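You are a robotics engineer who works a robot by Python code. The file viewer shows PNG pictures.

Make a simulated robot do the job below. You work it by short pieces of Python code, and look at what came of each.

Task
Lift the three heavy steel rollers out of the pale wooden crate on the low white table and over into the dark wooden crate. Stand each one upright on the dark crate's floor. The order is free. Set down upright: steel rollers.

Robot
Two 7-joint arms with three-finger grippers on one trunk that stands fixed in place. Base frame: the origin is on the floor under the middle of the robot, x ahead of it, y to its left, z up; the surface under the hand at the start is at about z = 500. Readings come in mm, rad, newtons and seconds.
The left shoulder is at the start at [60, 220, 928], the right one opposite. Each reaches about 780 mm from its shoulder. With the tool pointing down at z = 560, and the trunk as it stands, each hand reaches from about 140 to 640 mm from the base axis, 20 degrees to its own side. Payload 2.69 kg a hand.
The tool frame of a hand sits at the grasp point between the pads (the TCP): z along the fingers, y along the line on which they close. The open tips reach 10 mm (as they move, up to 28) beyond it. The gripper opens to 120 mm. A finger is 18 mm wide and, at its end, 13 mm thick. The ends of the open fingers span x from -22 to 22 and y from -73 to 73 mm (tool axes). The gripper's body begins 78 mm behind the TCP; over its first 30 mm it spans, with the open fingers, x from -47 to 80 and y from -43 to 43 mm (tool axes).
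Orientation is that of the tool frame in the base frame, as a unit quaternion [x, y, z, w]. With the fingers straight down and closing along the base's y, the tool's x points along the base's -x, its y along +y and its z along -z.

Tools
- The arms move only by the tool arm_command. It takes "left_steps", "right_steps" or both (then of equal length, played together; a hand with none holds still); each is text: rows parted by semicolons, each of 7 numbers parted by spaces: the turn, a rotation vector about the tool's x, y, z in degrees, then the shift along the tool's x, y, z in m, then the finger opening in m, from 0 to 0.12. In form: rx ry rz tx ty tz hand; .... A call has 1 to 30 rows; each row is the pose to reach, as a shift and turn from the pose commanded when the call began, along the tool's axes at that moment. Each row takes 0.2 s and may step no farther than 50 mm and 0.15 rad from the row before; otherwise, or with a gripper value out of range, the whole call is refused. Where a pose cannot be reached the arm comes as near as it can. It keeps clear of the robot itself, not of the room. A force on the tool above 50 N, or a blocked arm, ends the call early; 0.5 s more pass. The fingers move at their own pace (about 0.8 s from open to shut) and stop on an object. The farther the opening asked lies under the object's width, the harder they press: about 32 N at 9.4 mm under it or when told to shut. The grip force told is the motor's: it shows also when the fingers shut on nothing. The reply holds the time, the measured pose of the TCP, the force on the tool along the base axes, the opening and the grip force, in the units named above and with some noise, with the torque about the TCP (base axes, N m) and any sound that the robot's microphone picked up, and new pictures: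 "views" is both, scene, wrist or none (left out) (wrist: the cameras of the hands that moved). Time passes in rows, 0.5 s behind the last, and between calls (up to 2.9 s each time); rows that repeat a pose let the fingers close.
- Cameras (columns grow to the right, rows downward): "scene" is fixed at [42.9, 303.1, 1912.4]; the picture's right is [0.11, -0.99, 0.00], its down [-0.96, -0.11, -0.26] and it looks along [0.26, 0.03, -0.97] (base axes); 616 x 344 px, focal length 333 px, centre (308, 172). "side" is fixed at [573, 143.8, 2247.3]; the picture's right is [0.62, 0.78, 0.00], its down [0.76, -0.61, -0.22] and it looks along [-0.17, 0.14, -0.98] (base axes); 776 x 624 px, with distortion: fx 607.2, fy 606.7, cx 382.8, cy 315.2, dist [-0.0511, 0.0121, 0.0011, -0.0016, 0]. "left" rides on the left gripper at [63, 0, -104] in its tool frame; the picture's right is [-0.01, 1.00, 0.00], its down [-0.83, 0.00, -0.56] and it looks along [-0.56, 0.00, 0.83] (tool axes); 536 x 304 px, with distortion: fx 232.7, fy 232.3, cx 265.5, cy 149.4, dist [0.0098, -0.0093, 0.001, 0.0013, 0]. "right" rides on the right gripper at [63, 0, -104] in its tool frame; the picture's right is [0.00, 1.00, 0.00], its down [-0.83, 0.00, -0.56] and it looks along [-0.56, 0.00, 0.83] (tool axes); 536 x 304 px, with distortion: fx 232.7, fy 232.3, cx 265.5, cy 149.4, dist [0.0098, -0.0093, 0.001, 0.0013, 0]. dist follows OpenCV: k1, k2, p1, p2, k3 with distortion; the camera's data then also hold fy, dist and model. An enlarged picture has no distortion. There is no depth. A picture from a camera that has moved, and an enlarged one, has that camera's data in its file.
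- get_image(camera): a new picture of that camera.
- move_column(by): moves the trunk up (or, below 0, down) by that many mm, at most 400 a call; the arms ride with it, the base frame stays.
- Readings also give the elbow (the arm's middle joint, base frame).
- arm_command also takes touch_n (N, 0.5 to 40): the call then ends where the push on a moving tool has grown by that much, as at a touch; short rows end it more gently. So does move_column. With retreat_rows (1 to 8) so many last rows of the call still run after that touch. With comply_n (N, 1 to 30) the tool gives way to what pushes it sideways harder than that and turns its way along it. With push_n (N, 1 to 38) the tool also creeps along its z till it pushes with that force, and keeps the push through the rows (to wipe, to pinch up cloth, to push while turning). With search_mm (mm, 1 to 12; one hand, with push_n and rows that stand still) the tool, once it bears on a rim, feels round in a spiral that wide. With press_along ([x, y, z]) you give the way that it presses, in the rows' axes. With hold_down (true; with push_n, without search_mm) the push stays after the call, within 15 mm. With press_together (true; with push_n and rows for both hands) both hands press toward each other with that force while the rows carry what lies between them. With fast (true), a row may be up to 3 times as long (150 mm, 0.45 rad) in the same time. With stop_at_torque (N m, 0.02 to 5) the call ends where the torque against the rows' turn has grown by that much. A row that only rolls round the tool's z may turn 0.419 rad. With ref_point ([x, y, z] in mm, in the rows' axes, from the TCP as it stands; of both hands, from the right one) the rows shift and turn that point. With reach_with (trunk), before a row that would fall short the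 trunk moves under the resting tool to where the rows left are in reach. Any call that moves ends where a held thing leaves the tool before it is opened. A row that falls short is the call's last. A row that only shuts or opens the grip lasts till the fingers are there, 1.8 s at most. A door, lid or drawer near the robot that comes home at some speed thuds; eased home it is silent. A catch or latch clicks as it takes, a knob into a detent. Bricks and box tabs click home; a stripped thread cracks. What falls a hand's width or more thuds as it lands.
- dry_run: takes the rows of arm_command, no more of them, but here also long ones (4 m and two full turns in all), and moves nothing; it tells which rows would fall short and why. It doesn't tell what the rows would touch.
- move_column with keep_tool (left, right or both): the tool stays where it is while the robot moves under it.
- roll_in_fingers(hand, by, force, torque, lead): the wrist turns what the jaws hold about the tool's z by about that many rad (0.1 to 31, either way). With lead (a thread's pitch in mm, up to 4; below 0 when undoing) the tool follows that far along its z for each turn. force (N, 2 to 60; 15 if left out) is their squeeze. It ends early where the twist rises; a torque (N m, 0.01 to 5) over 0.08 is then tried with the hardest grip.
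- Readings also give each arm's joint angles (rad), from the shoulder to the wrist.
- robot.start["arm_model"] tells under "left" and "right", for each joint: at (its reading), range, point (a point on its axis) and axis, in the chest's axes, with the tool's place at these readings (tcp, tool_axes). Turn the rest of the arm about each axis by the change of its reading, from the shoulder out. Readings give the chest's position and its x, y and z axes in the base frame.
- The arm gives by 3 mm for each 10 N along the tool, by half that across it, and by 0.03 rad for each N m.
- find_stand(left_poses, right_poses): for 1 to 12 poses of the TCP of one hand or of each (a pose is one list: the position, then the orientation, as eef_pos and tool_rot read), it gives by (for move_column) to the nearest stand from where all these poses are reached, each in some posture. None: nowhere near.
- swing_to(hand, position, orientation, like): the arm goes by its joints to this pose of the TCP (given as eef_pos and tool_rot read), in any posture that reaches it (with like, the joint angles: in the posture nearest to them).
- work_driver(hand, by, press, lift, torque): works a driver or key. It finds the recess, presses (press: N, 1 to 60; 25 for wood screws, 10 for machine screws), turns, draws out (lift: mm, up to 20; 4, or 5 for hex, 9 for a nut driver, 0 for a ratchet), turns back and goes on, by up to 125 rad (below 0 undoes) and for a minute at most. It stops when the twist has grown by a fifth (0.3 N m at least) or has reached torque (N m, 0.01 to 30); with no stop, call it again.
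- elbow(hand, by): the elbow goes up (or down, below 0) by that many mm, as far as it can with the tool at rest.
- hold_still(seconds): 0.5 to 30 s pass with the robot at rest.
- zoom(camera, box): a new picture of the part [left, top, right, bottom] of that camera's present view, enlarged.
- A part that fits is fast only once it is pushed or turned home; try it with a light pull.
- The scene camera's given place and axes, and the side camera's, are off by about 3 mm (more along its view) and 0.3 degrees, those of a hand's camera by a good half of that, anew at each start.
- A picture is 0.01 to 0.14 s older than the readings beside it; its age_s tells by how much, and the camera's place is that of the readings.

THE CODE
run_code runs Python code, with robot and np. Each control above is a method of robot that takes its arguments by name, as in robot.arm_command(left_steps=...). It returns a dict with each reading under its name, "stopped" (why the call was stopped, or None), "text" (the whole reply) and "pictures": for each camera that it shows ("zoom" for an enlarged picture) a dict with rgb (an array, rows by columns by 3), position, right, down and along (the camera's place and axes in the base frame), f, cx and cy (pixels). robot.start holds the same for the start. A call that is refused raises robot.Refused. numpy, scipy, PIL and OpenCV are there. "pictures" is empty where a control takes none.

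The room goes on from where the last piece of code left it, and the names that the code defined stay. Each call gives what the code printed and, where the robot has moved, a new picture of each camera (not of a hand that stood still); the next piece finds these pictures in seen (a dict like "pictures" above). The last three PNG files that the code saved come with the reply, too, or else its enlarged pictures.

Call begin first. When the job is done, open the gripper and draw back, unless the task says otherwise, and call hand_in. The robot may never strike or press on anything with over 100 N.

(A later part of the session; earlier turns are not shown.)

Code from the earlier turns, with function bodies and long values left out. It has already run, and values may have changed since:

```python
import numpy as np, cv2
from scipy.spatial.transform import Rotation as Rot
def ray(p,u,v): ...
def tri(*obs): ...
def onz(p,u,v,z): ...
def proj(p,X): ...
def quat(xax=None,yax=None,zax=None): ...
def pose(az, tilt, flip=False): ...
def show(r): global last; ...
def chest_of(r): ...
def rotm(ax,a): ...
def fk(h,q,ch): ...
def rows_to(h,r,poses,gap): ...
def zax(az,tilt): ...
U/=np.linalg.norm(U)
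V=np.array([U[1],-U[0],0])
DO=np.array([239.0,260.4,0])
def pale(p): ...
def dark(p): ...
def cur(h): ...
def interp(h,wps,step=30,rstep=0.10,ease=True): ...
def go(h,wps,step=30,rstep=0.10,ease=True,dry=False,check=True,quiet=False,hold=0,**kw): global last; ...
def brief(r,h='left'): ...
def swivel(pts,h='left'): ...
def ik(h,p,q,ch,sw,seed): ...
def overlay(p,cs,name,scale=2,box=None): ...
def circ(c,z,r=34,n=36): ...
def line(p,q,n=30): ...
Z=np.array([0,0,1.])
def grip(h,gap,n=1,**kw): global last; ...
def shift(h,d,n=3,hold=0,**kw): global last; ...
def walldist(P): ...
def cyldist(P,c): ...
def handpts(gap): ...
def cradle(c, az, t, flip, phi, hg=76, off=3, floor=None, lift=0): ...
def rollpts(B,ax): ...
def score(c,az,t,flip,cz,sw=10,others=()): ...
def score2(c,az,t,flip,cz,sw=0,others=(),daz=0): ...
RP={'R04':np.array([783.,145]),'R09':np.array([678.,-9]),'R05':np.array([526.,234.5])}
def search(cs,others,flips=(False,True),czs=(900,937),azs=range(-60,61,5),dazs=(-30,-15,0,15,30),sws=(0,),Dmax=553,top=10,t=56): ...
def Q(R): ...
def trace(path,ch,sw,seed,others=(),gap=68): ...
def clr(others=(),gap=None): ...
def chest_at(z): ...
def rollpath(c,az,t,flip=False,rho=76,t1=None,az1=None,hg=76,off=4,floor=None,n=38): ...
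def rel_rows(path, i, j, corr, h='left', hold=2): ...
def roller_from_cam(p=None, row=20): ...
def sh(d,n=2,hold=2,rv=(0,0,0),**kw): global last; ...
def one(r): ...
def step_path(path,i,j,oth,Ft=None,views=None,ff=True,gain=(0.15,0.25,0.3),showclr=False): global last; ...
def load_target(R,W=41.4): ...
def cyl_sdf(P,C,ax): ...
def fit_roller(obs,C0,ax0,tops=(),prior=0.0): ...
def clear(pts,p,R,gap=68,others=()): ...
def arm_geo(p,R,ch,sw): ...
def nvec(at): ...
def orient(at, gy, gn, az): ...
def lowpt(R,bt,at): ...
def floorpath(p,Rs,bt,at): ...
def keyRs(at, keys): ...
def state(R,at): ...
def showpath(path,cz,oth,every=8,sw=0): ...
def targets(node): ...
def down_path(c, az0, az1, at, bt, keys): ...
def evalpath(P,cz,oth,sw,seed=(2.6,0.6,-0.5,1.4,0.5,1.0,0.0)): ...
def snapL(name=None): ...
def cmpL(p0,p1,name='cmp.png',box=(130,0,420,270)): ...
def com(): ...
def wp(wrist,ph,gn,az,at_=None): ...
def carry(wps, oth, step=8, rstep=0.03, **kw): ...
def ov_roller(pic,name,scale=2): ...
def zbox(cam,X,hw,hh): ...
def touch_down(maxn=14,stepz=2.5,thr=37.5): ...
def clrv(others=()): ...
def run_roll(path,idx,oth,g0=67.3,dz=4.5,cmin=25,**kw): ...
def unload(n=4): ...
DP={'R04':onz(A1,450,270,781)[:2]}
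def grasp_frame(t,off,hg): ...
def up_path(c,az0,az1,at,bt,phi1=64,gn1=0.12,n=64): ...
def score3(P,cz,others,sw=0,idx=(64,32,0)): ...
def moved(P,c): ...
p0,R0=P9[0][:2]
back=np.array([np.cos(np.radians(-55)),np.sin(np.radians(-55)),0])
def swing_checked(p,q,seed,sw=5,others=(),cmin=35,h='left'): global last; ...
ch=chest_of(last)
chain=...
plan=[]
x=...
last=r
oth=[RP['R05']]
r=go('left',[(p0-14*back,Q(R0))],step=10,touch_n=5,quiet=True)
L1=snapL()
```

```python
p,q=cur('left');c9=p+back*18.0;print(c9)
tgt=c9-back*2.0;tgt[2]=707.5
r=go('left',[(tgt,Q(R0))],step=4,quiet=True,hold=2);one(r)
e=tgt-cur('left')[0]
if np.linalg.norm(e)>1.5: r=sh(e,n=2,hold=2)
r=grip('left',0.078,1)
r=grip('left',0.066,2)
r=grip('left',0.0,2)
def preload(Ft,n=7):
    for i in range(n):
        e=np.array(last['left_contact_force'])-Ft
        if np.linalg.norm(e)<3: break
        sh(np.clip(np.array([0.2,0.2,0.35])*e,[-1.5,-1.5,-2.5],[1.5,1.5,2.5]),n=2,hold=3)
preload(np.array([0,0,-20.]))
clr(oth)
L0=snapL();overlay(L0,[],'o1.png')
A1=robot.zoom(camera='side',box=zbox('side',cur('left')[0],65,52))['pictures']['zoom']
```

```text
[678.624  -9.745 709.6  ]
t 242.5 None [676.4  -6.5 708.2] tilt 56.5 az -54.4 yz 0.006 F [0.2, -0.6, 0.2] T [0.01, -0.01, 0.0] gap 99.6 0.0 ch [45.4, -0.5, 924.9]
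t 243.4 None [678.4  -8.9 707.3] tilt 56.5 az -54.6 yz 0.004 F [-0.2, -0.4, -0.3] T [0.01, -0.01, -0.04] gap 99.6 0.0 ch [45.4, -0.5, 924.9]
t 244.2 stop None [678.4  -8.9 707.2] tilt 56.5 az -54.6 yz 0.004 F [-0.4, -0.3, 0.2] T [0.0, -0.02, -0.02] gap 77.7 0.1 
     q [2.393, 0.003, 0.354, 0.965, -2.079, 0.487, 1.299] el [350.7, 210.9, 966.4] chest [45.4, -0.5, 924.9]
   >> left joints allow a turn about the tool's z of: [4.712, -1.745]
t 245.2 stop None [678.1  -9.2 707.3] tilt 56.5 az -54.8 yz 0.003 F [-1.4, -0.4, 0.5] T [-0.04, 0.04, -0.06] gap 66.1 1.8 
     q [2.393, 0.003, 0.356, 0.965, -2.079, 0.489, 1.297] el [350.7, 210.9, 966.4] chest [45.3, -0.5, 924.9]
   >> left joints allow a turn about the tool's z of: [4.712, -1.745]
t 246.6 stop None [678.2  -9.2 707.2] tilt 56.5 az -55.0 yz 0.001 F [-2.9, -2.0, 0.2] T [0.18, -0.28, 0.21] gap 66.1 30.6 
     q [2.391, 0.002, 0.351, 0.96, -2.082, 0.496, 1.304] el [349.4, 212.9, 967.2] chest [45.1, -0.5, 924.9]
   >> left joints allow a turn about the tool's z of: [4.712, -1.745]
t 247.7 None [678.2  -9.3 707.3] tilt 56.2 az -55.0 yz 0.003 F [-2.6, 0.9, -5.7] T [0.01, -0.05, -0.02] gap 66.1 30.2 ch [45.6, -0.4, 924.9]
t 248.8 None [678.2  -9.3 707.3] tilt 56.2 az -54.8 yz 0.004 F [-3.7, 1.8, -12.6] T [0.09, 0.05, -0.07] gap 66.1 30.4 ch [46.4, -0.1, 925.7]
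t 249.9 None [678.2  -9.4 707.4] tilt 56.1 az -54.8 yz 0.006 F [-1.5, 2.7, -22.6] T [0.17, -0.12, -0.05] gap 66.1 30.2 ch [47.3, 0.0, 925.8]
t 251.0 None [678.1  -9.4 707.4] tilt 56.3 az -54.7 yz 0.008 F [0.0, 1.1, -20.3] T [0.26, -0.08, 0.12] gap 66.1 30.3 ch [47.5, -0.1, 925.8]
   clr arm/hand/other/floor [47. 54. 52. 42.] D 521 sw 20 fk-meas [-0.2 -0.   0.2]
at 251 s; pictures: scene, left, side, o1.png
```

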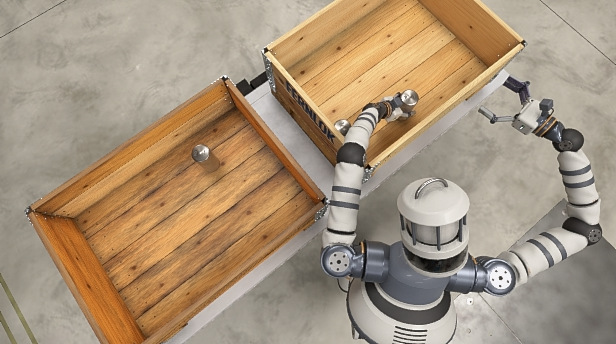

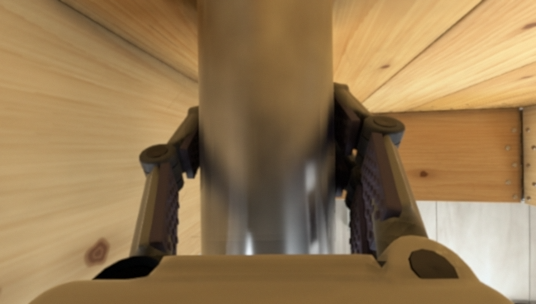

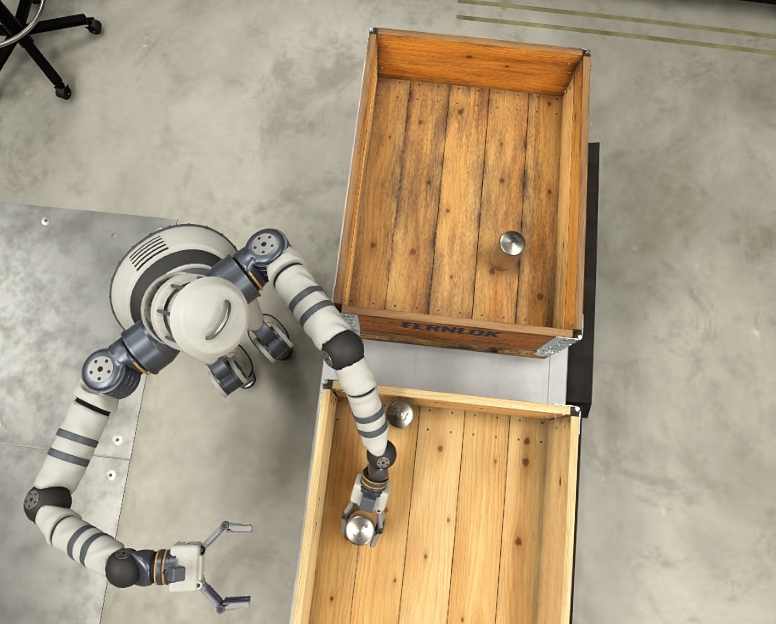

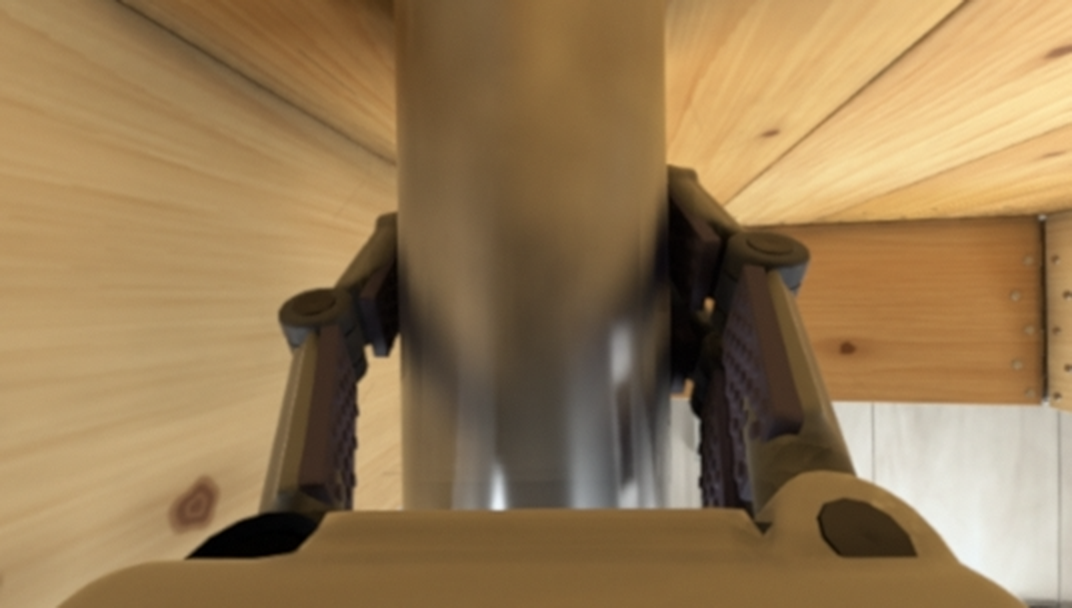

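```python
p,q=cur('left');R=Rot.from_quat(q).as_matrix()
B=p+back*0.5;B[2]=631.3
at=R.T@Z;at[1]=0;at/=np.linalg.norm(at);bt=R.T@(B-p);bt[1]=0;print(at,bt,bt+74*at)
P9=floorpath(p,keyRs(at,[(0,0,-54.7,0),(31.5,0.066,-37.5,32),(63,0.22,-20,32)]),bt,at)
print(robot.dry_run(left_steps=rel_rows(P9[::4],0,16,[0,0,0]))['text'])
Ft=targets(P9[0]);print(Ft)
r=sh(0.25*(np.array(last['left_contact_force'])-Ft)*[1,1,0],n=2,hold=3)
k=run_roll(P9,[0,3,6,9,12,16,20,24,28,32],oth,g0=66.6,dz=4,cmin=18)
ov_roller(snapL(),'o1.png')
```

```text
[-0.832  0.    -0.555] [63.039  0.    42.628] [1.468 0.    1.58 ]
every row is in reach
[ -4.799  -3.398 -20.4  ]
t 252.1 None [678.1  -9.3 707.5] tilt 56.3 az -54.7 yz 0.008 F [-2.9, -1.7, -19.6] T [0.25, -0.2, 0.07] gap 66.1 30.0 ch [47.2, -0.2, 925.8]
3 None p [683.3  -8.1 707.8] dev [ 0.8  0.9 -1.2] rdev [-0.   0.5  0.2] yz -0.05 F [-4.3, 1.0, -25.5] Ft [ -5.  -3. -21.] T [0.2, -0.13, 0.1] gap 66.1
6 None p [687.3  -8.5 710.5] dev [ 0.6 -0.3  0.2] rdev [-0.1  0.1  0.4] yz -0.10 F [-2.6, -2.2, -22.0] Ft [ -5.  -3. -21.] T [0.14, -0.2, 0.01] gap 66.1
9 None p [691.1  -4.6 710.6] dev [ 0.3  2.2 -0.9] rdev [0.2 0.1 0.4] yz -0.15 F [-2.3, -2.3, -21.4] Ft [ -4.  -3. -21.] T [0.16, -0.07, -0.01] gap 66.1
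12 None p [695.3  -2.7 712.6] dev [0.6 2.2 0.2] rdev [0.1 0.2 0.2] yz -0.20 F [-4.5, -0.9, -21.2] Ft [ -3.  -3. -21.] T [0.02, -0.07, 0.01] gap 66.1
16 None p [700.1   0.3 714.8] dev [0.7 2.  1.5] rdev [0.1 0.3 0.3] yz -0.27 F [-4.1, -1.3, -20.5] Ft [ -2.  -2. -21.] T [0.07, -0.06, 0.03] gap 66.1
20 None p [703.3   4.8 714.9] dev [-0.2  2.6  1.1] rdev [ 0.1  0.2 -0.1] yz -0.34 F [-1.4, -0.8, -19.1] Ft [ -1.  -1. -22.] T [-0.14, -0.02, -0.02] gap 66.1
24 None p [707.4  10.  714. ] dev [0.5 3.2 0.1] rdev [0.1 0.3 0. ] yz -0.40 F [0.2, 1.5, -19.0] Ft [  0.   0. -22.] T [-0.01, -0.05, -0.01] gap 66.1
28 None p [709.3  14.  713.6] dev [-0.2  2.2  0. ] rdev [ 0.4  0.3 -0.3] yz -0.47 F [-2.1, 1.2, -24.8] Ft [  1.   1. -22.] T [-0.18, 0.1, 0.0] gap 66.1
32 None p [711.7  19.  713.5] dev [0.3 1.8 0.6] rdev [ 0.3  0.3 -0. ] yz -0.52 F [-0.1, -1.2, -24.6] Ft [  1.   3. -22.] T [-0.3, -0.04, -0.02] gap 66.1
   clr arm/hand/other/floor [43. 63. 52. 29.] D 516 sw 27 fk-meas [-0.3  0.3 -1. ]
at 263 s; pictures: scene, left, side, o1.png
```

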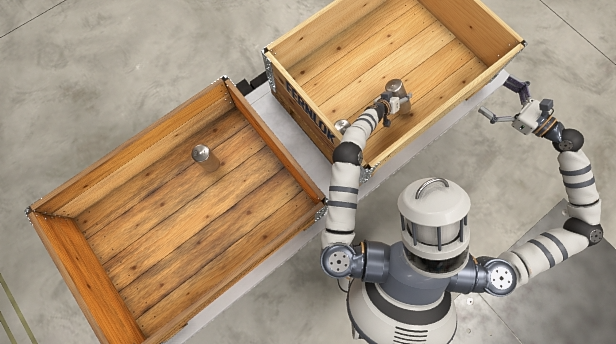

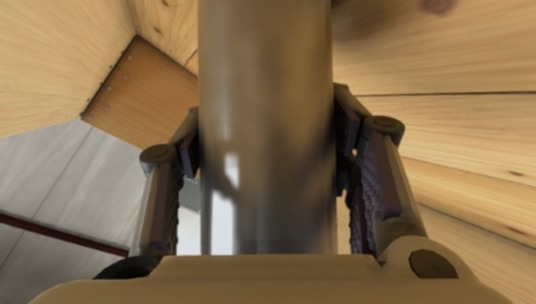

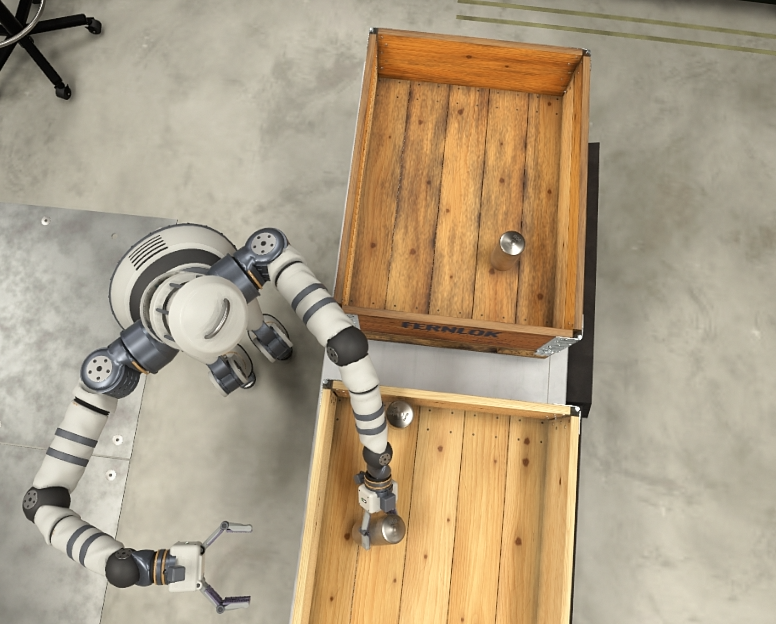

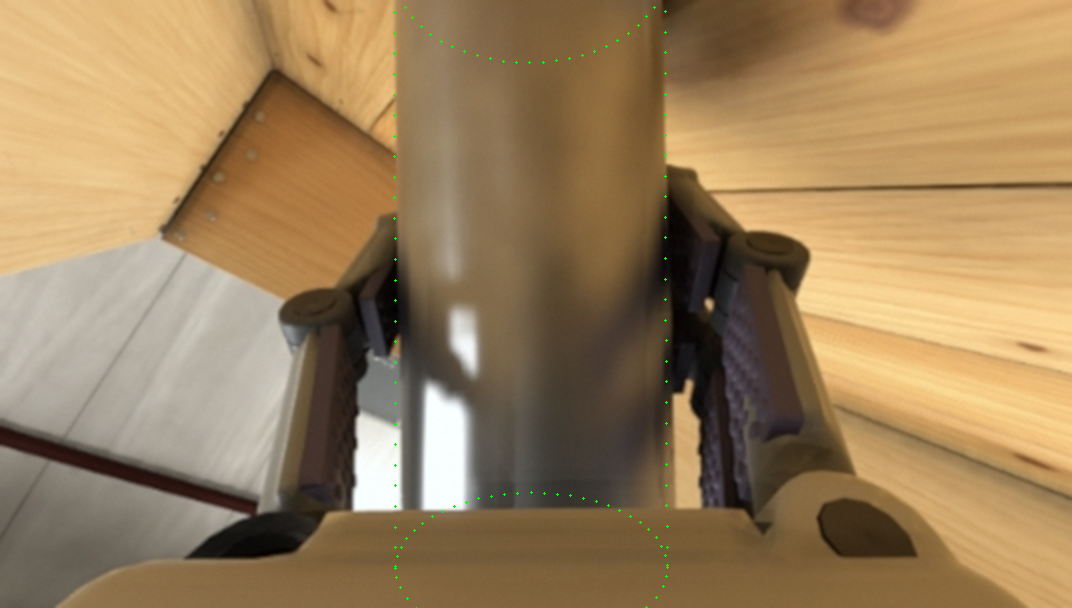

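```python
brief(last)
r=robot.elbow(hand='left',by=7);last=r;brief(r);clr(oth)
```

```text
t 263.0 stop None [711.7  19.  713.5] tilt 58.2 az -38.0 yz -0.525 F [-0.1, -1.2, -24.6] T [-0.3, -0.04, -0.02] gap 66.1 30.1 
     q [2.384, 0.052, 0.466, 1.028, -1.744, 0.187, 1.707] el [351.6, 224.6, 973.7] chest [46.5, 0.3, 929.0]
   >> left joints allow a turn about the tool's z of: [5.585, -1.222]
t 263.9 stop None [711.5  19.  713.5] tilt 58.2 az -38.1 yz -0.523 F [0.0, -0.8, -25.3] T [-0.24, -0.08, 0.05] gap 66.1 29.6 
     q [2.4, 0.04, 0.438, 1.033, -1.716, 0.202, 1.705] el [348.2, 222.5, 976.0] chest [47.4, -0.3, 927.2]
   clr arm/hand/other/floor [45. 64. 53. 29.] D 515 sw 25 fk-meas [ 0.7 -0.  -0.3]
at 264 s; pictures: scene, side
```

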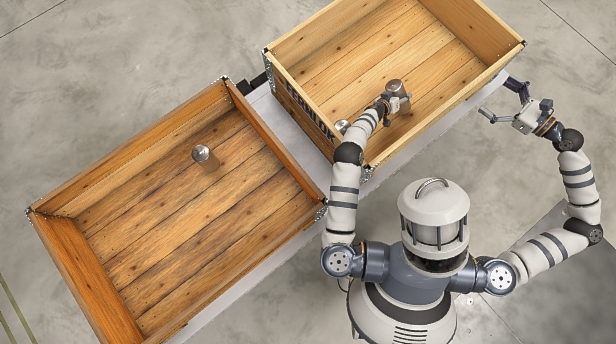

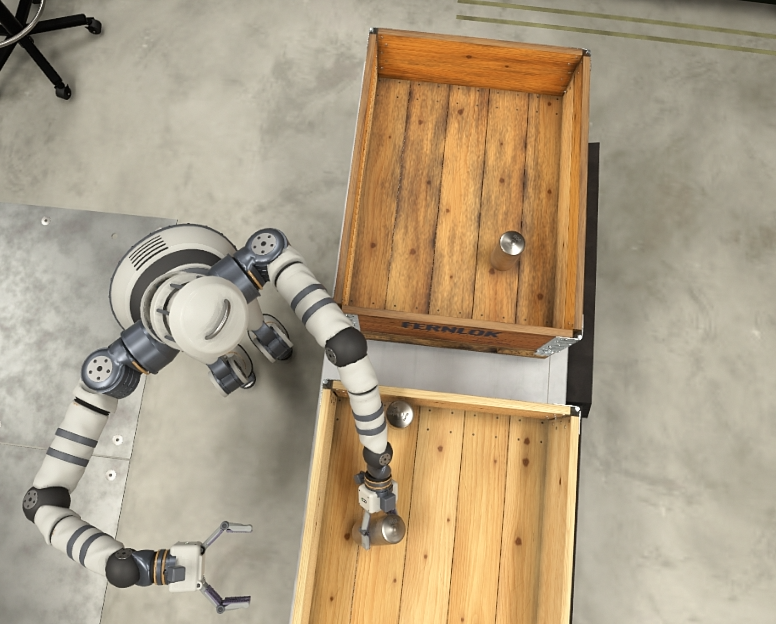

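```python
r=robot.elbow(hand='left',by=16);last=r;brief(r);clr(oth)
def sw_now(): return swivel(fk('left',last['left_joint angles'],chest_of(last))[2])
if abs(sw_now())<18 and abs(last['left_finger_gap']-66.1)<1:
    k=run_roll(P9,[32,36,40,44,48],oth,g0=66.6,dz=4,cmin=18)
ov_roller(snapL(),'o1.png')
```

```text
t 264.6 stop None [711.5  18.9 713.6] tilt 58.1 az -38.1 yz -0.523 F [-0.3, -0.9, -24.9] T [-0.19, -0.05, 0.01] gap 66.1 29.9 
     q [2.396, 0.021, 0.401, 1.026, -1.669, 0.223, 1.689] el [347.3, 214.0, 974.0] chest [45.9, -0.5, 929.5]
   clr arm/hand/other/floor [46. 63. 53. 29.] D 516 sw 23 fk-meas [-0.6  0.2 -1.4]
at 265 s; pictures: scene, side, o1.png
```

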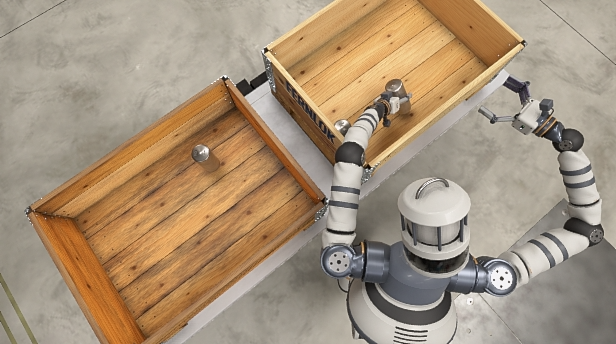

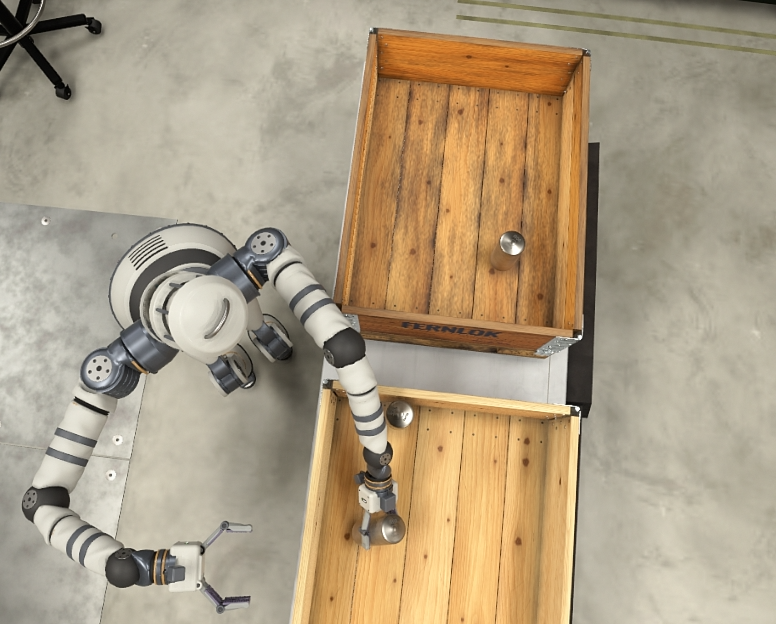

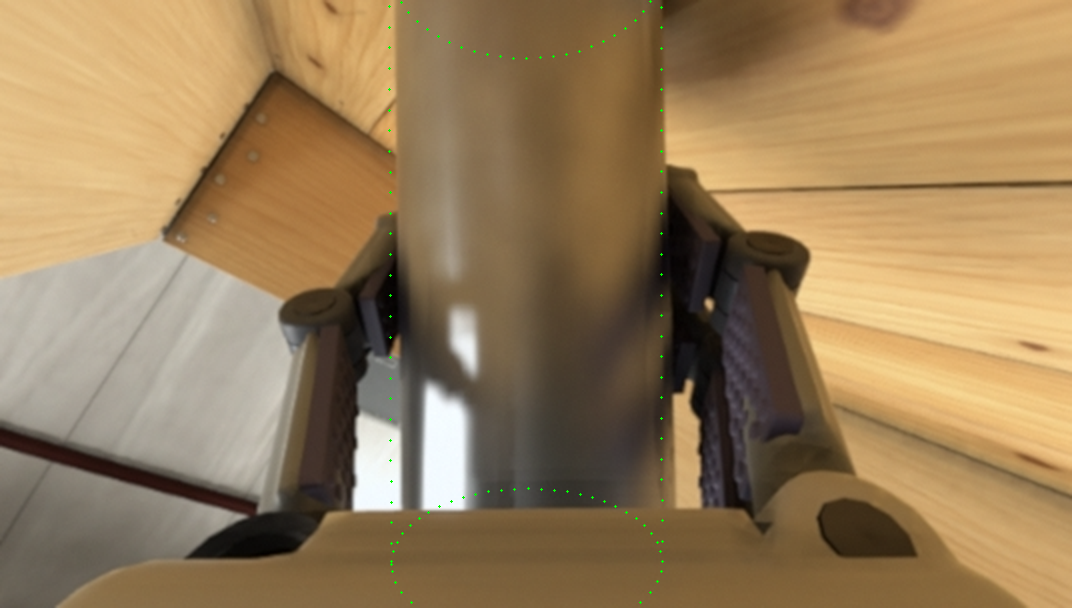

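```python
for i in range(8):
    s_=sw_now()
    r=robot.elbow(hand='left',by=30);last=r;one(r);print('sw',round(sw_now()),[l for l in r['text'].splitlines() if 'elbow' in l])
    if r['stopped'] or sw_now()<8 or sw_now()>s_-0.3 or abs(last['left_finger_gap']-66.1)>1: break
clr(oth)
```

```text
t 265.6 None [711.5  18.9 713.6] tilt 58.2 az -38.1 yz -0.524 F [0.1, 0.7, -23.6] T [-0.3, -0.02, 0.02] gap 66.1 29.8 ch [46.4, -0.2, 930.8]
sw 13 ['left_elbow: [345.8, 195.7, 984.2]', 'right_elbow: [213.7, -470.7, 947.9]']
t 266.1 None [711.5  19.  713.6] tilt 58.2 az -38.1 yz -0.524 F [-0.2, -0.1, -24.9] T [-0.22, -0.06, 0.01] gap 66.1 29.5 ch [46.4, -0.3, 930.8]
sw 13 ['left_elbow: [343.4, 197.8, 981.9]', 'right_elbow: [213.7, -470.7, 947.9]']
   clr arm/hand/other/floor [53. 64. 54. 29.] D 516 sw 13 fk-meas [ 0.2  0.3 -0.1]
at 266 s; pictures: scene, side
```

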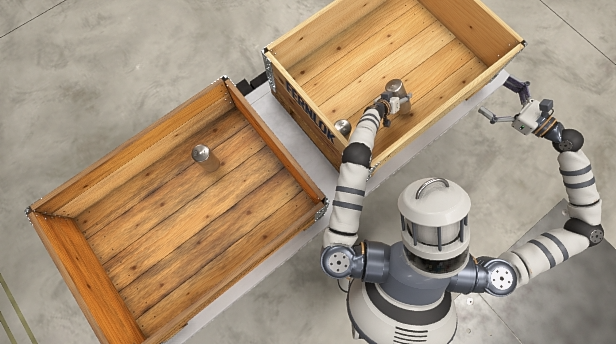

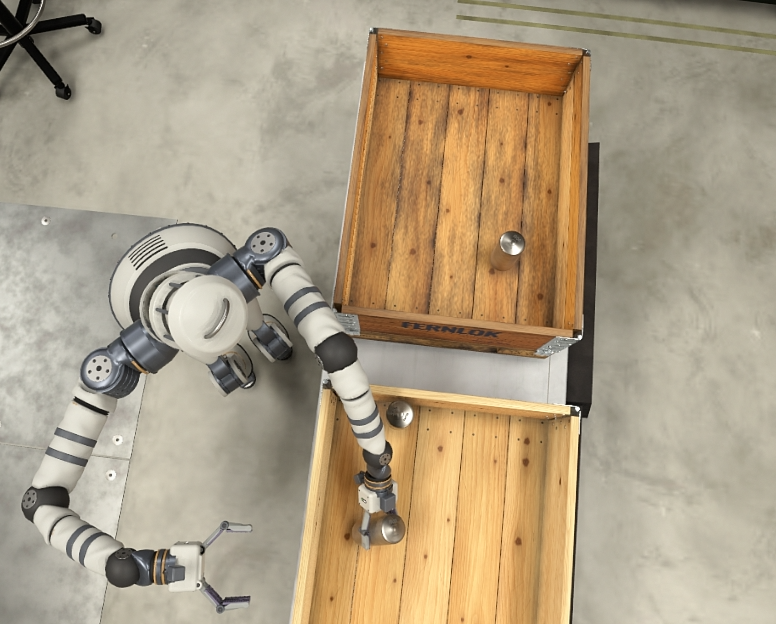

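```python
def step_path2(*a,**k): pass
for idx in ([32,36,40,44],[44,48,52],[52,55,58],[58,61,64]):
    k=run_roll(P9,idx,oth,g0=66.6,dz=4,cmin=14)
    if k!=idx[-1]: break
ov_roller(snapL(),'o1.png')
```

```text
36 None p [712.5  24.6 712.5] dev [-0.6  2.1  0.7] rdev [ 0.5  0.3 -0.1] yz -0.58 F [2.2, 0.2, -20.2] Ft [  1.   4. -23.] T [-0.33, -0.12, 0.03] gap 66.1
40 None p [713.7  29.7 710.9] dev [-0.4  1.6  0.6] rdev [ 0.2 -0.1 -0.1] yz -0.63 F [1.2, 1.7, -29.8] Ft [  1.   5. -24.] T [-0.21, -0.2, 0.0] gap 66.1
44 None p [713.3  36.2 709.2] dev [-0.8  2.5  0.8] rdev [ 0.  -0.1 -0.1] yz -0.68 F [1.8, 1.1, -30.9] Ft [  1.   4. -25.] T [-0.17, -0.18, 0.05] gap 66.1
   clr arm/hand/other/floor [47. 52. 45. 21.] D 503 sw 10 fk-meas [ 0.1 -0.9 -0.1]
48 None p [712.8  39.5 706.5] dev [-0.7  0.3  0.2] rdev [ 0.3  0.  -0. ] yz -0.73 F [2.9, 2.2, -28.5] Ft [  1.   4. -27.] T [-0.16, -0.25, 0.09] gap 66.1
52 None p [711.4  44.5 703.8] dev [-0.9  0.  -0.1] rdev [-0.1  0.2 -0.4] yz -0.77 F [1.4, 3.2, -27.7] Ft [  0.   4. -28.] T [-0.22, -0.1, 0.01] gap 66.1
   clr arm/hand/other/floor [42. 46. 40. 15.] D 495 sw 5 fk-meas [-0.7  0.5 -1.2]
55 None p [711.5  48.4 702.2] dev [0.7 0.1 0.3] rdev [-0.2  0.4 -0.5] yz -0.80 F [0.4, 2.7, -30.3] Ft [  0.   3. -29.] T [-0.23, -0.01, -0.04] gap 66.1
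58 None p [709.4  52.6 699.2] dev [ 0.3  0.7 -0.5] rdev [-0.1  0.2 -0.6] yz -0.83 F [0.1, 1.0, -30.0] Ft [ -0.   3. -31.] T [-0.44, -0.1, -0.04] gap 66.1
   clr arm/hand/other/floor [36. 44. 38. 10.] D 488 sw 3 fk-meas [-1.7 -0.8 -1.2]
61 None p [706.3  55.7 696.2] dev [-0.7  0.5 -1.1] rdev [-0.5  0.3 -0.4] yz -0.85 F [-0.3, 2.2, -32.4] Ft [ -0.   3. -32.] T [-0.21, -0.13, -0.02] gap 66.1
64 None p [703.2  57.3 693.3] dev [-1.4 -1.1 -1.4] rdev [-0.1 -0.1 -0.4] yz -0.87 F [0.6, 2.1, -34.7] Ft [ -0.   2. -33.] T [-0.19, -0.14, -0.01] gap 66.1
   clr arm/hand/other/floor [28. 38. 41.  5.] D 479 sw 0 fk-meas [-0.7 -0.1 -0.1]
at 277 s; pictures: scene, left, side, o1.png
```

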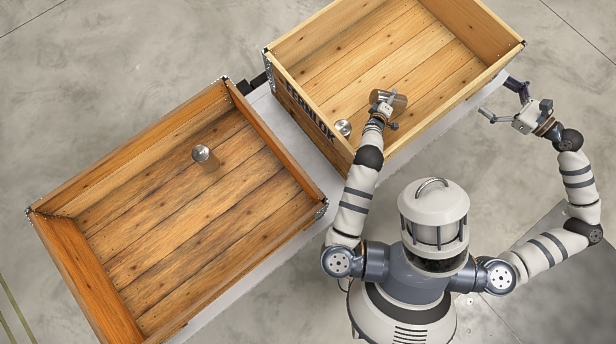

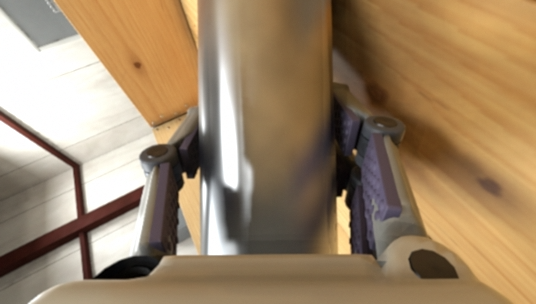

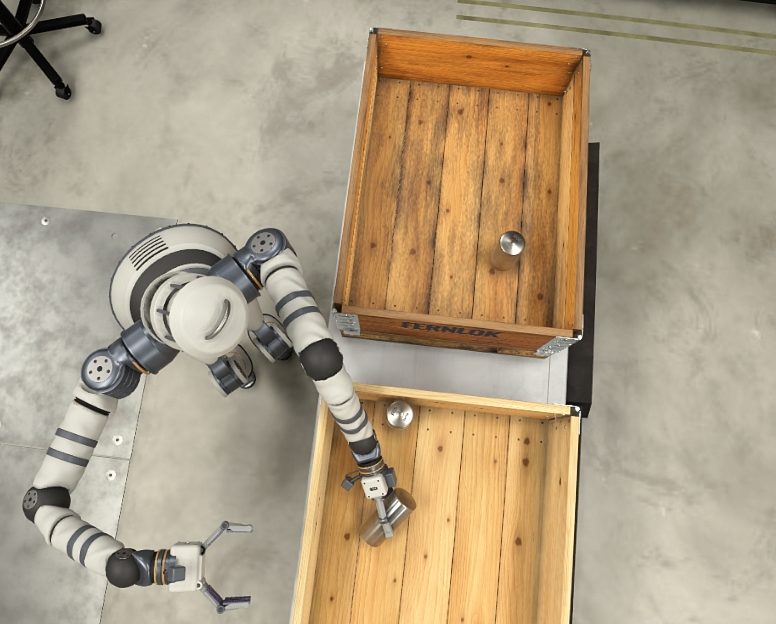

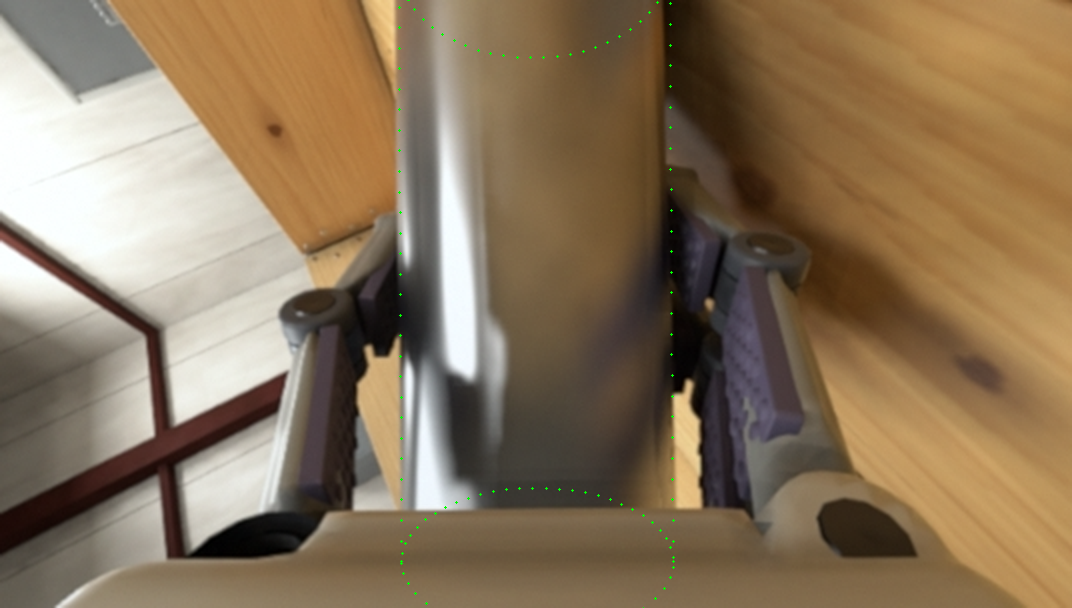

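```python
def wrist(): p,q=cur('left');return p-220.4*Rot.from_quat(q).as_matrix()[:,2]
w_=wrist();print(w_,state(Rot.from_quat(cur('left')[1]).as_matrix(),at))
r=carry([wp(w_+[0,0,3],66,0.19,-20)],oth,step=2,rstep=0.01)
r=robot.hold_still(seconds=2);last=r;one(r);print(com())
cmpL(L0,snapL())
```

```text
[516.105 125.056 788.067] (np.float64(63.2043195883335), np.float64(0.22385370687623848), np.float64(-19.907875125274014))
rows 10 least wall gap 38, other rollers 75
t 280.0 None [706.   56.3 704.9] tilt 66.5 az -20.4 yz -0.888 F [-0.3, 0.6, -40.9] T [0.1, -0.15, -0.02] gap 66.1 30.1 ch [47.8, 0.3, 928.3]
   q [2.492, -0.176, 0.096, 1.312, -0.262, 0.545, 1.457] el [339.2, 166.3, 997.6] com [ 3.7  0.  -2.4]
   clr arm/hand/other/floor [32. 40. 41. 17.] D 478 sw 2 fk-meas [ 0.4 -1.   0.5]
t 282.0 None [706.2  56.2 704.8] tilt 66.5 az -20.4 yz -0.888 F [0.0, -0.3, -40.8] T [0.07, -0.16, 0.03] gap 66.1 30.4 ch [47.8, 0.2, 928.3]
[ 3.1 -0.  -3. ]
at 282 s; pictures: scene, left, side, cmp.png
```

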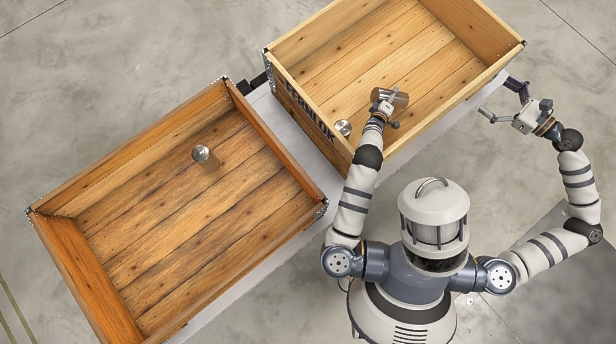

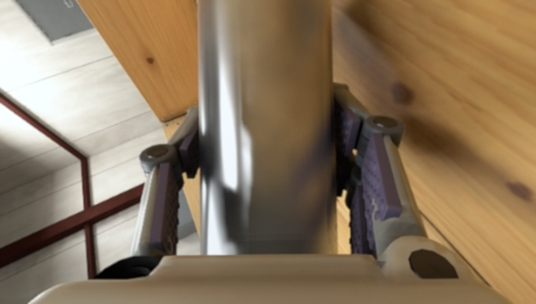

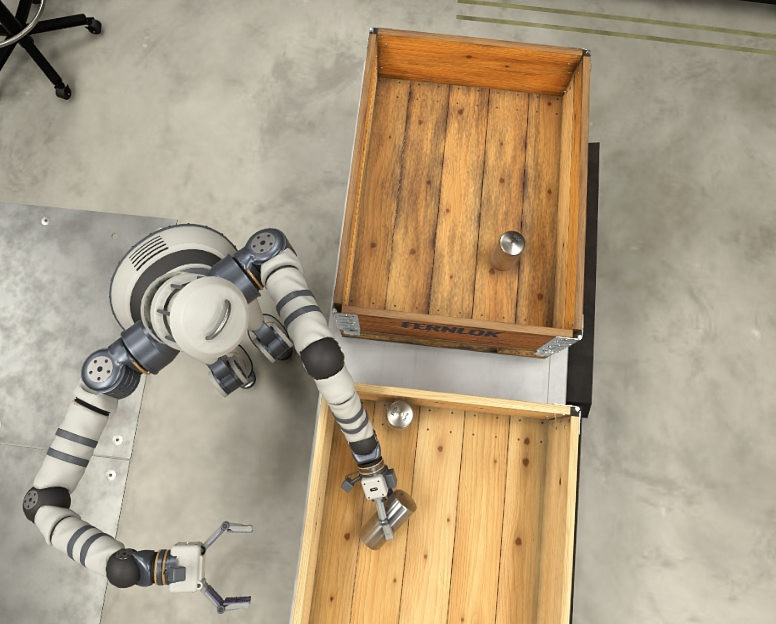

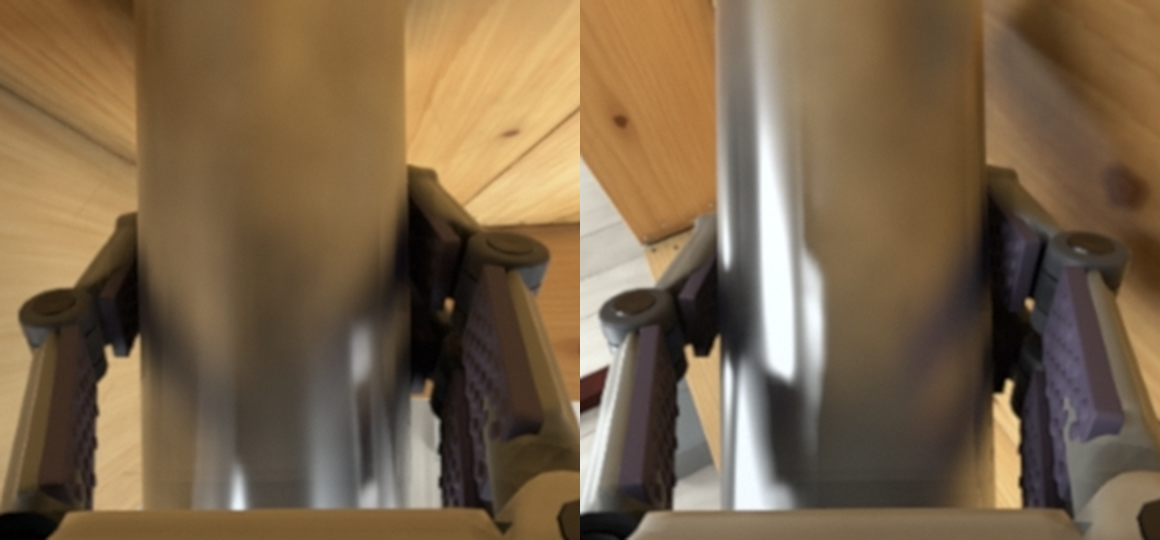

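```python
ct=np.array([2.5,0,-1.0]);bt=ct-74*at
r=carry([wp([522,125,805],76,0.08,-18),wp([525,127,830],86,-0.02,-12)],oth,step=6,rstep=0.02)
r=carry([wp([515,135,870],87,-0.03,5)],oth,step=8,rstep=0.03)
r=robot.move_column(by=62,touch_n=12);last=r;one(r);print(r['left_joint angles'],com());clr(oth)
K9=[(66,0.15,0),(40,0.06,26),(0,0.0,40)]
oD=list(DP.values())
for (u,w,a0,a1) in ((370,390,90,70),(350,400,95,75),(380,400,85,70)):
    c=DO+u*U-w*V;P=down_path(c,a0,a1,at,bt,K9);print(c);showpath(P,990,oD,every=33,sw=-20)
cmpL(L0,snapL())
```

```text
rows 26 least wall gap 40, other rollers 76
t 287.6 None [740.2  81.8 825.5] tilt 88.6 az -11.9 yz -0.998 F [0.2, 0.2, -40.5] T [0.11, -0.15, 0.01] gap 66.1 30.2 ch [47.9, -0.7, 925.8]
   q [2.585, -0.145, 0.136, 1.325, -0.021, 0.843, 1.463] el [331.2, 174.2, 1015.8] com [ 3.4  0.  -3.1]
   clr arm/hand/other/floor [ 49.  69.  55. 140.] D 477 sw 3 fk-meas [-0.1 -1.1 -0.5]
rows 13 least wall gap 70, other rollers 73
t 290.7 None [733.6 153.2 868. ] tilt 89.9 az 5.0 yz -0.998 F [-0.4, 0.9, -41.0] T [0.18, -0.08, -0.02] gap 66.1 30.5 ch [48.4, 0.4, 922.6]
   q [2.735, -0.182, 0.079, 1.436, 0.374, 0.866, 1.306] el [312.9, 164.2, 1052.8] com [ 4.2  0.  -2.3]
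   clr arm/hand/other/floor [ 63. 102.  73. 183.] D 459 sw -2 fk-meas [ 0.3 -0.3  2.2]
t 295.4 None [735.  153.6 930.7] tilt 90.0 az 4.8 yz -0.998 F [0.7, -0.6, -41.9] T [0.12, -0.08, -0.02] gap 66.1 30.5 ch [38.4, 0.5, 981.1]
[2.557, 0.058, 0.387, 1.37, 0.278, 0.915, 0.969] [ 2.7  0.  -2.1]
   clr arm/hand/other/floor [ 99. 127. 123. 245.] D 470 sw 21 fk-meas [ 0.7 -0.8 -0.3]
[225.618 797.821   0.   ]
0 [145. 789. 692.] wrist [145. 582. 769.] yz -0.90 lean 66 D 430 clr [103. 162. 106.   3.] rollerwall 187
33 [182. 812. 713.] wrist [149. 625. 824.] yz -0.54 lean 33 D 445 clr [135. 174. 108.  27.] rollerwall 166
66 [226. 800. 708.] wrist [164. 628. 830.] yz 0.00 lean 0 D 449 clr [138. 153.  73.  43.] rollerwall 172
[204.395 790.78    0.   ]
0 [125. 775. 692.] wrist [143. 569. 769.] yz -0.90 lean 66 D 419 clr [ 96. 145. 121.   3.] rollerwall 187
33 [160. 801. 713.] wrist [143. 612. 824.] yz -0.54 lean 33 D 432 clr [125. 183. 122.  27.] rollerwall 187
66 [205. 793. 708.] wrist [158. 616. 830.] yz 0.00 lean 0 D 437 clr [136. 171.  90.  43.] rollerwall 192
[225.638 811.963   0.   ]
0 [143. 808. 692.] wrist [125. 602. 769.] yz -0.90 lean 66 D 443 clr [101. 168. 114.   3.] rollerwall 176
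33 [182. 827. 713.] wrist [141. 641. 824.] yz -0.54 lean 33 D 459 clr [135. 165. 111.  27.] rollerwall 156
66 [226. 814. 708.] wrist [164. 642. 830.] yz 0.00 lean 0 D 462 clr [135. 143.  77.  43.] rollerwall 162
at 295 s; pictures: scene, right, left, side, cmp.png
```

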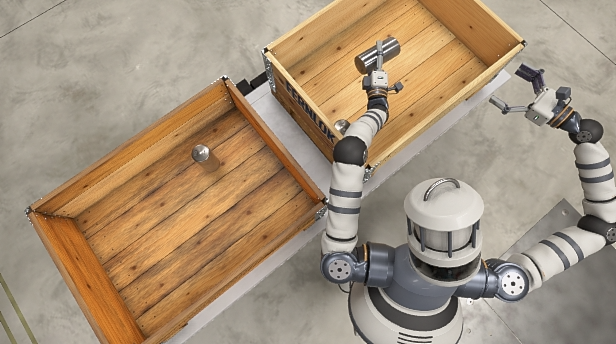

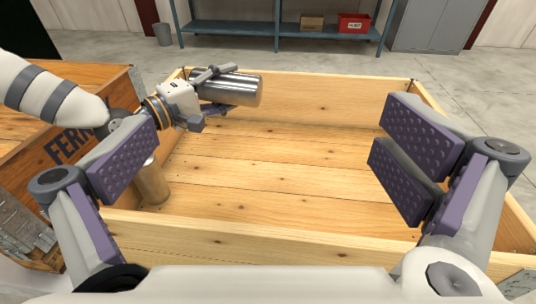

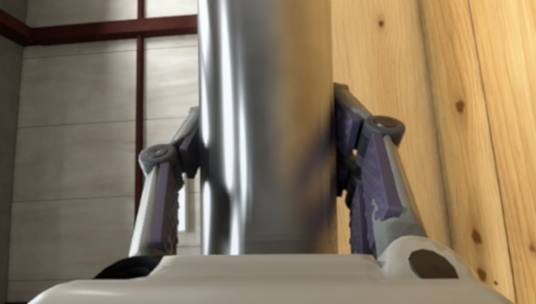

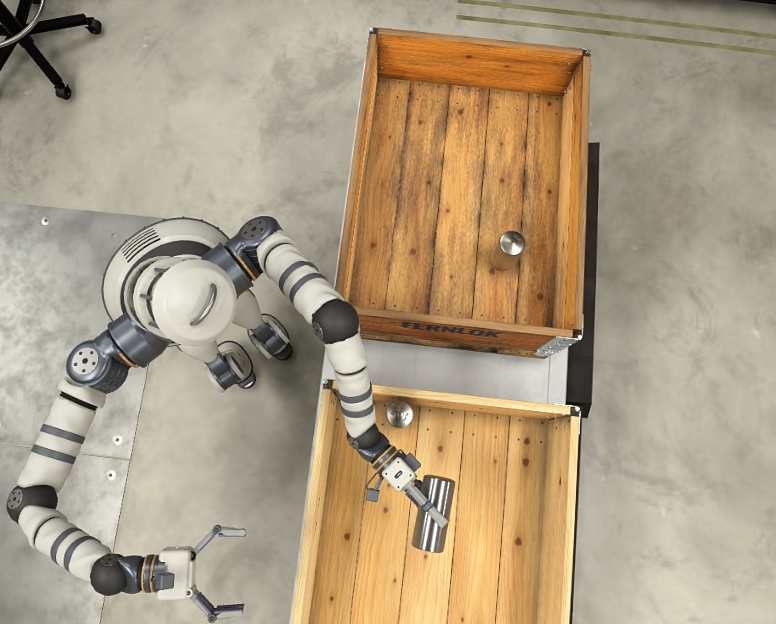

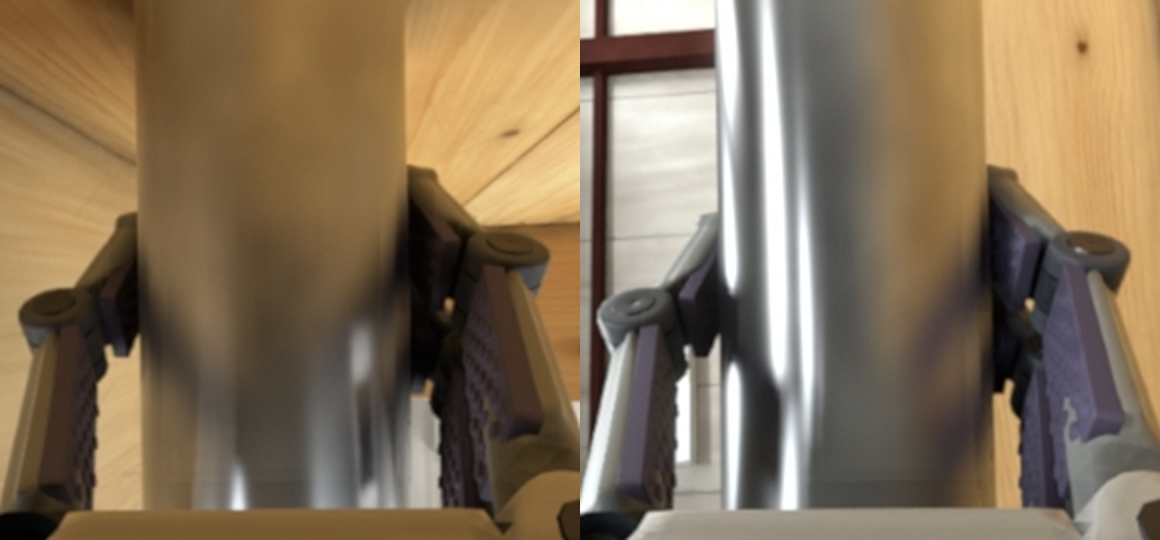

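```python
K9=[(63,0.15,0),(40,0.06,23),(0,0.0,40)]
c9d=DO+370*U-390*V
PD=down_path(c9d,90,70,at,bt,K9);w0=PD[0][0]-220.4*PD[0][1][:,2];print(w0);showpath(PD,985,oD,every=63)
allo=oD+oth
for W_p in (wp([470,320,928],87,-0.03,28),wp([345,480,928],87,-0.03,55),wp([215,575,915],87,-0.03,80)):
    r=carry([W_p],allo,step=12,rstep=0.03)
    if r['stopped'] or np.linalg.norm(com()-[3,0,-2])>5 or clrv(allo)[:3].min()<35: print('halt');break
cmpL(L0,snapL())
```

```text
[147.23  587.016 777.435]
0 [147. 791. 695.] wrist [147. 587. 777.] yz -0.88 lean 63 D 428 clr [ 99. 165. 104.   6.] rollerwall 184
63 [226. 800. 708.] wrist [164. 628. 830.] yz 0.00 lean 0 D 447 clr [139. 153.  73.  43.] rollerwall 172
rows 26 least wall gap 43, other rollers 105
t 301.0 None [664.2 423.  927.2] tilt 89.7 az 27.8 yz -0.998 F [-0.4, -0.1, -41.7] T [0.17, 0.01, -0.01] gap 66.1 30.7 ch [36.5, 2.3, 981.1]
   q [2.721, 0.463, 0.141, 1.62, 0.225, 1.047, 0.995] el [272.9, 345.3, 1116.2] com [ 3.7  0.  -1.7]
   clr arm/hand/other/floor [ 63.  44. 124. 242.] D 427 sw 23 fk-meas [-1.6  1.9 -0.6]
rows 28 least wall gap 41, other rollers 114
t 308.4 None [467.4 658.9 933.6] tilt 89.7 az 55.4 yz -0.999 F [0.0, -0.5, -41.7] T [0.12, 0.02, -0.02] gap 66.1 30.2 ch [36.5, 3.3, 982.4]
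   q [2.936, 0.471, -0.567, 1.84, 0.283, 1.066, 1.417] el [225.9, 365.0, 1159.9] com [ 2.   0.  -2.1]
   clr arm/hand/other/floor [ 87.  78. 120. 249.] D 385 sw -2 fk-meas [-0.6 -0.9 -1.2]
rows 24 least wall gap 78, other rollers 86
t 314.5 None [253.4 792.1 914.2] tilt 90.1 az 79.9 yz -0.999 F [-0.1, -0.6, -41.8] T [0.11, 0.16, 0.0] gap 66.1 30.5 ch [34.7, 4.3, 984.9]
   q [2.649, 0.506, -1.072, 1.805, 0.37, 0.951, 1.946] el [256.5, 384.2, 1105.7] com [ 4.2  0.  -1.9]
   clr arm/hand/other/floor [150. 162. 108. 229.] D 392 sw -36 fk-meas [-0.4  1.1  1.7]
at 315 s; pictures: scene, right, left, side, cmp.png
```

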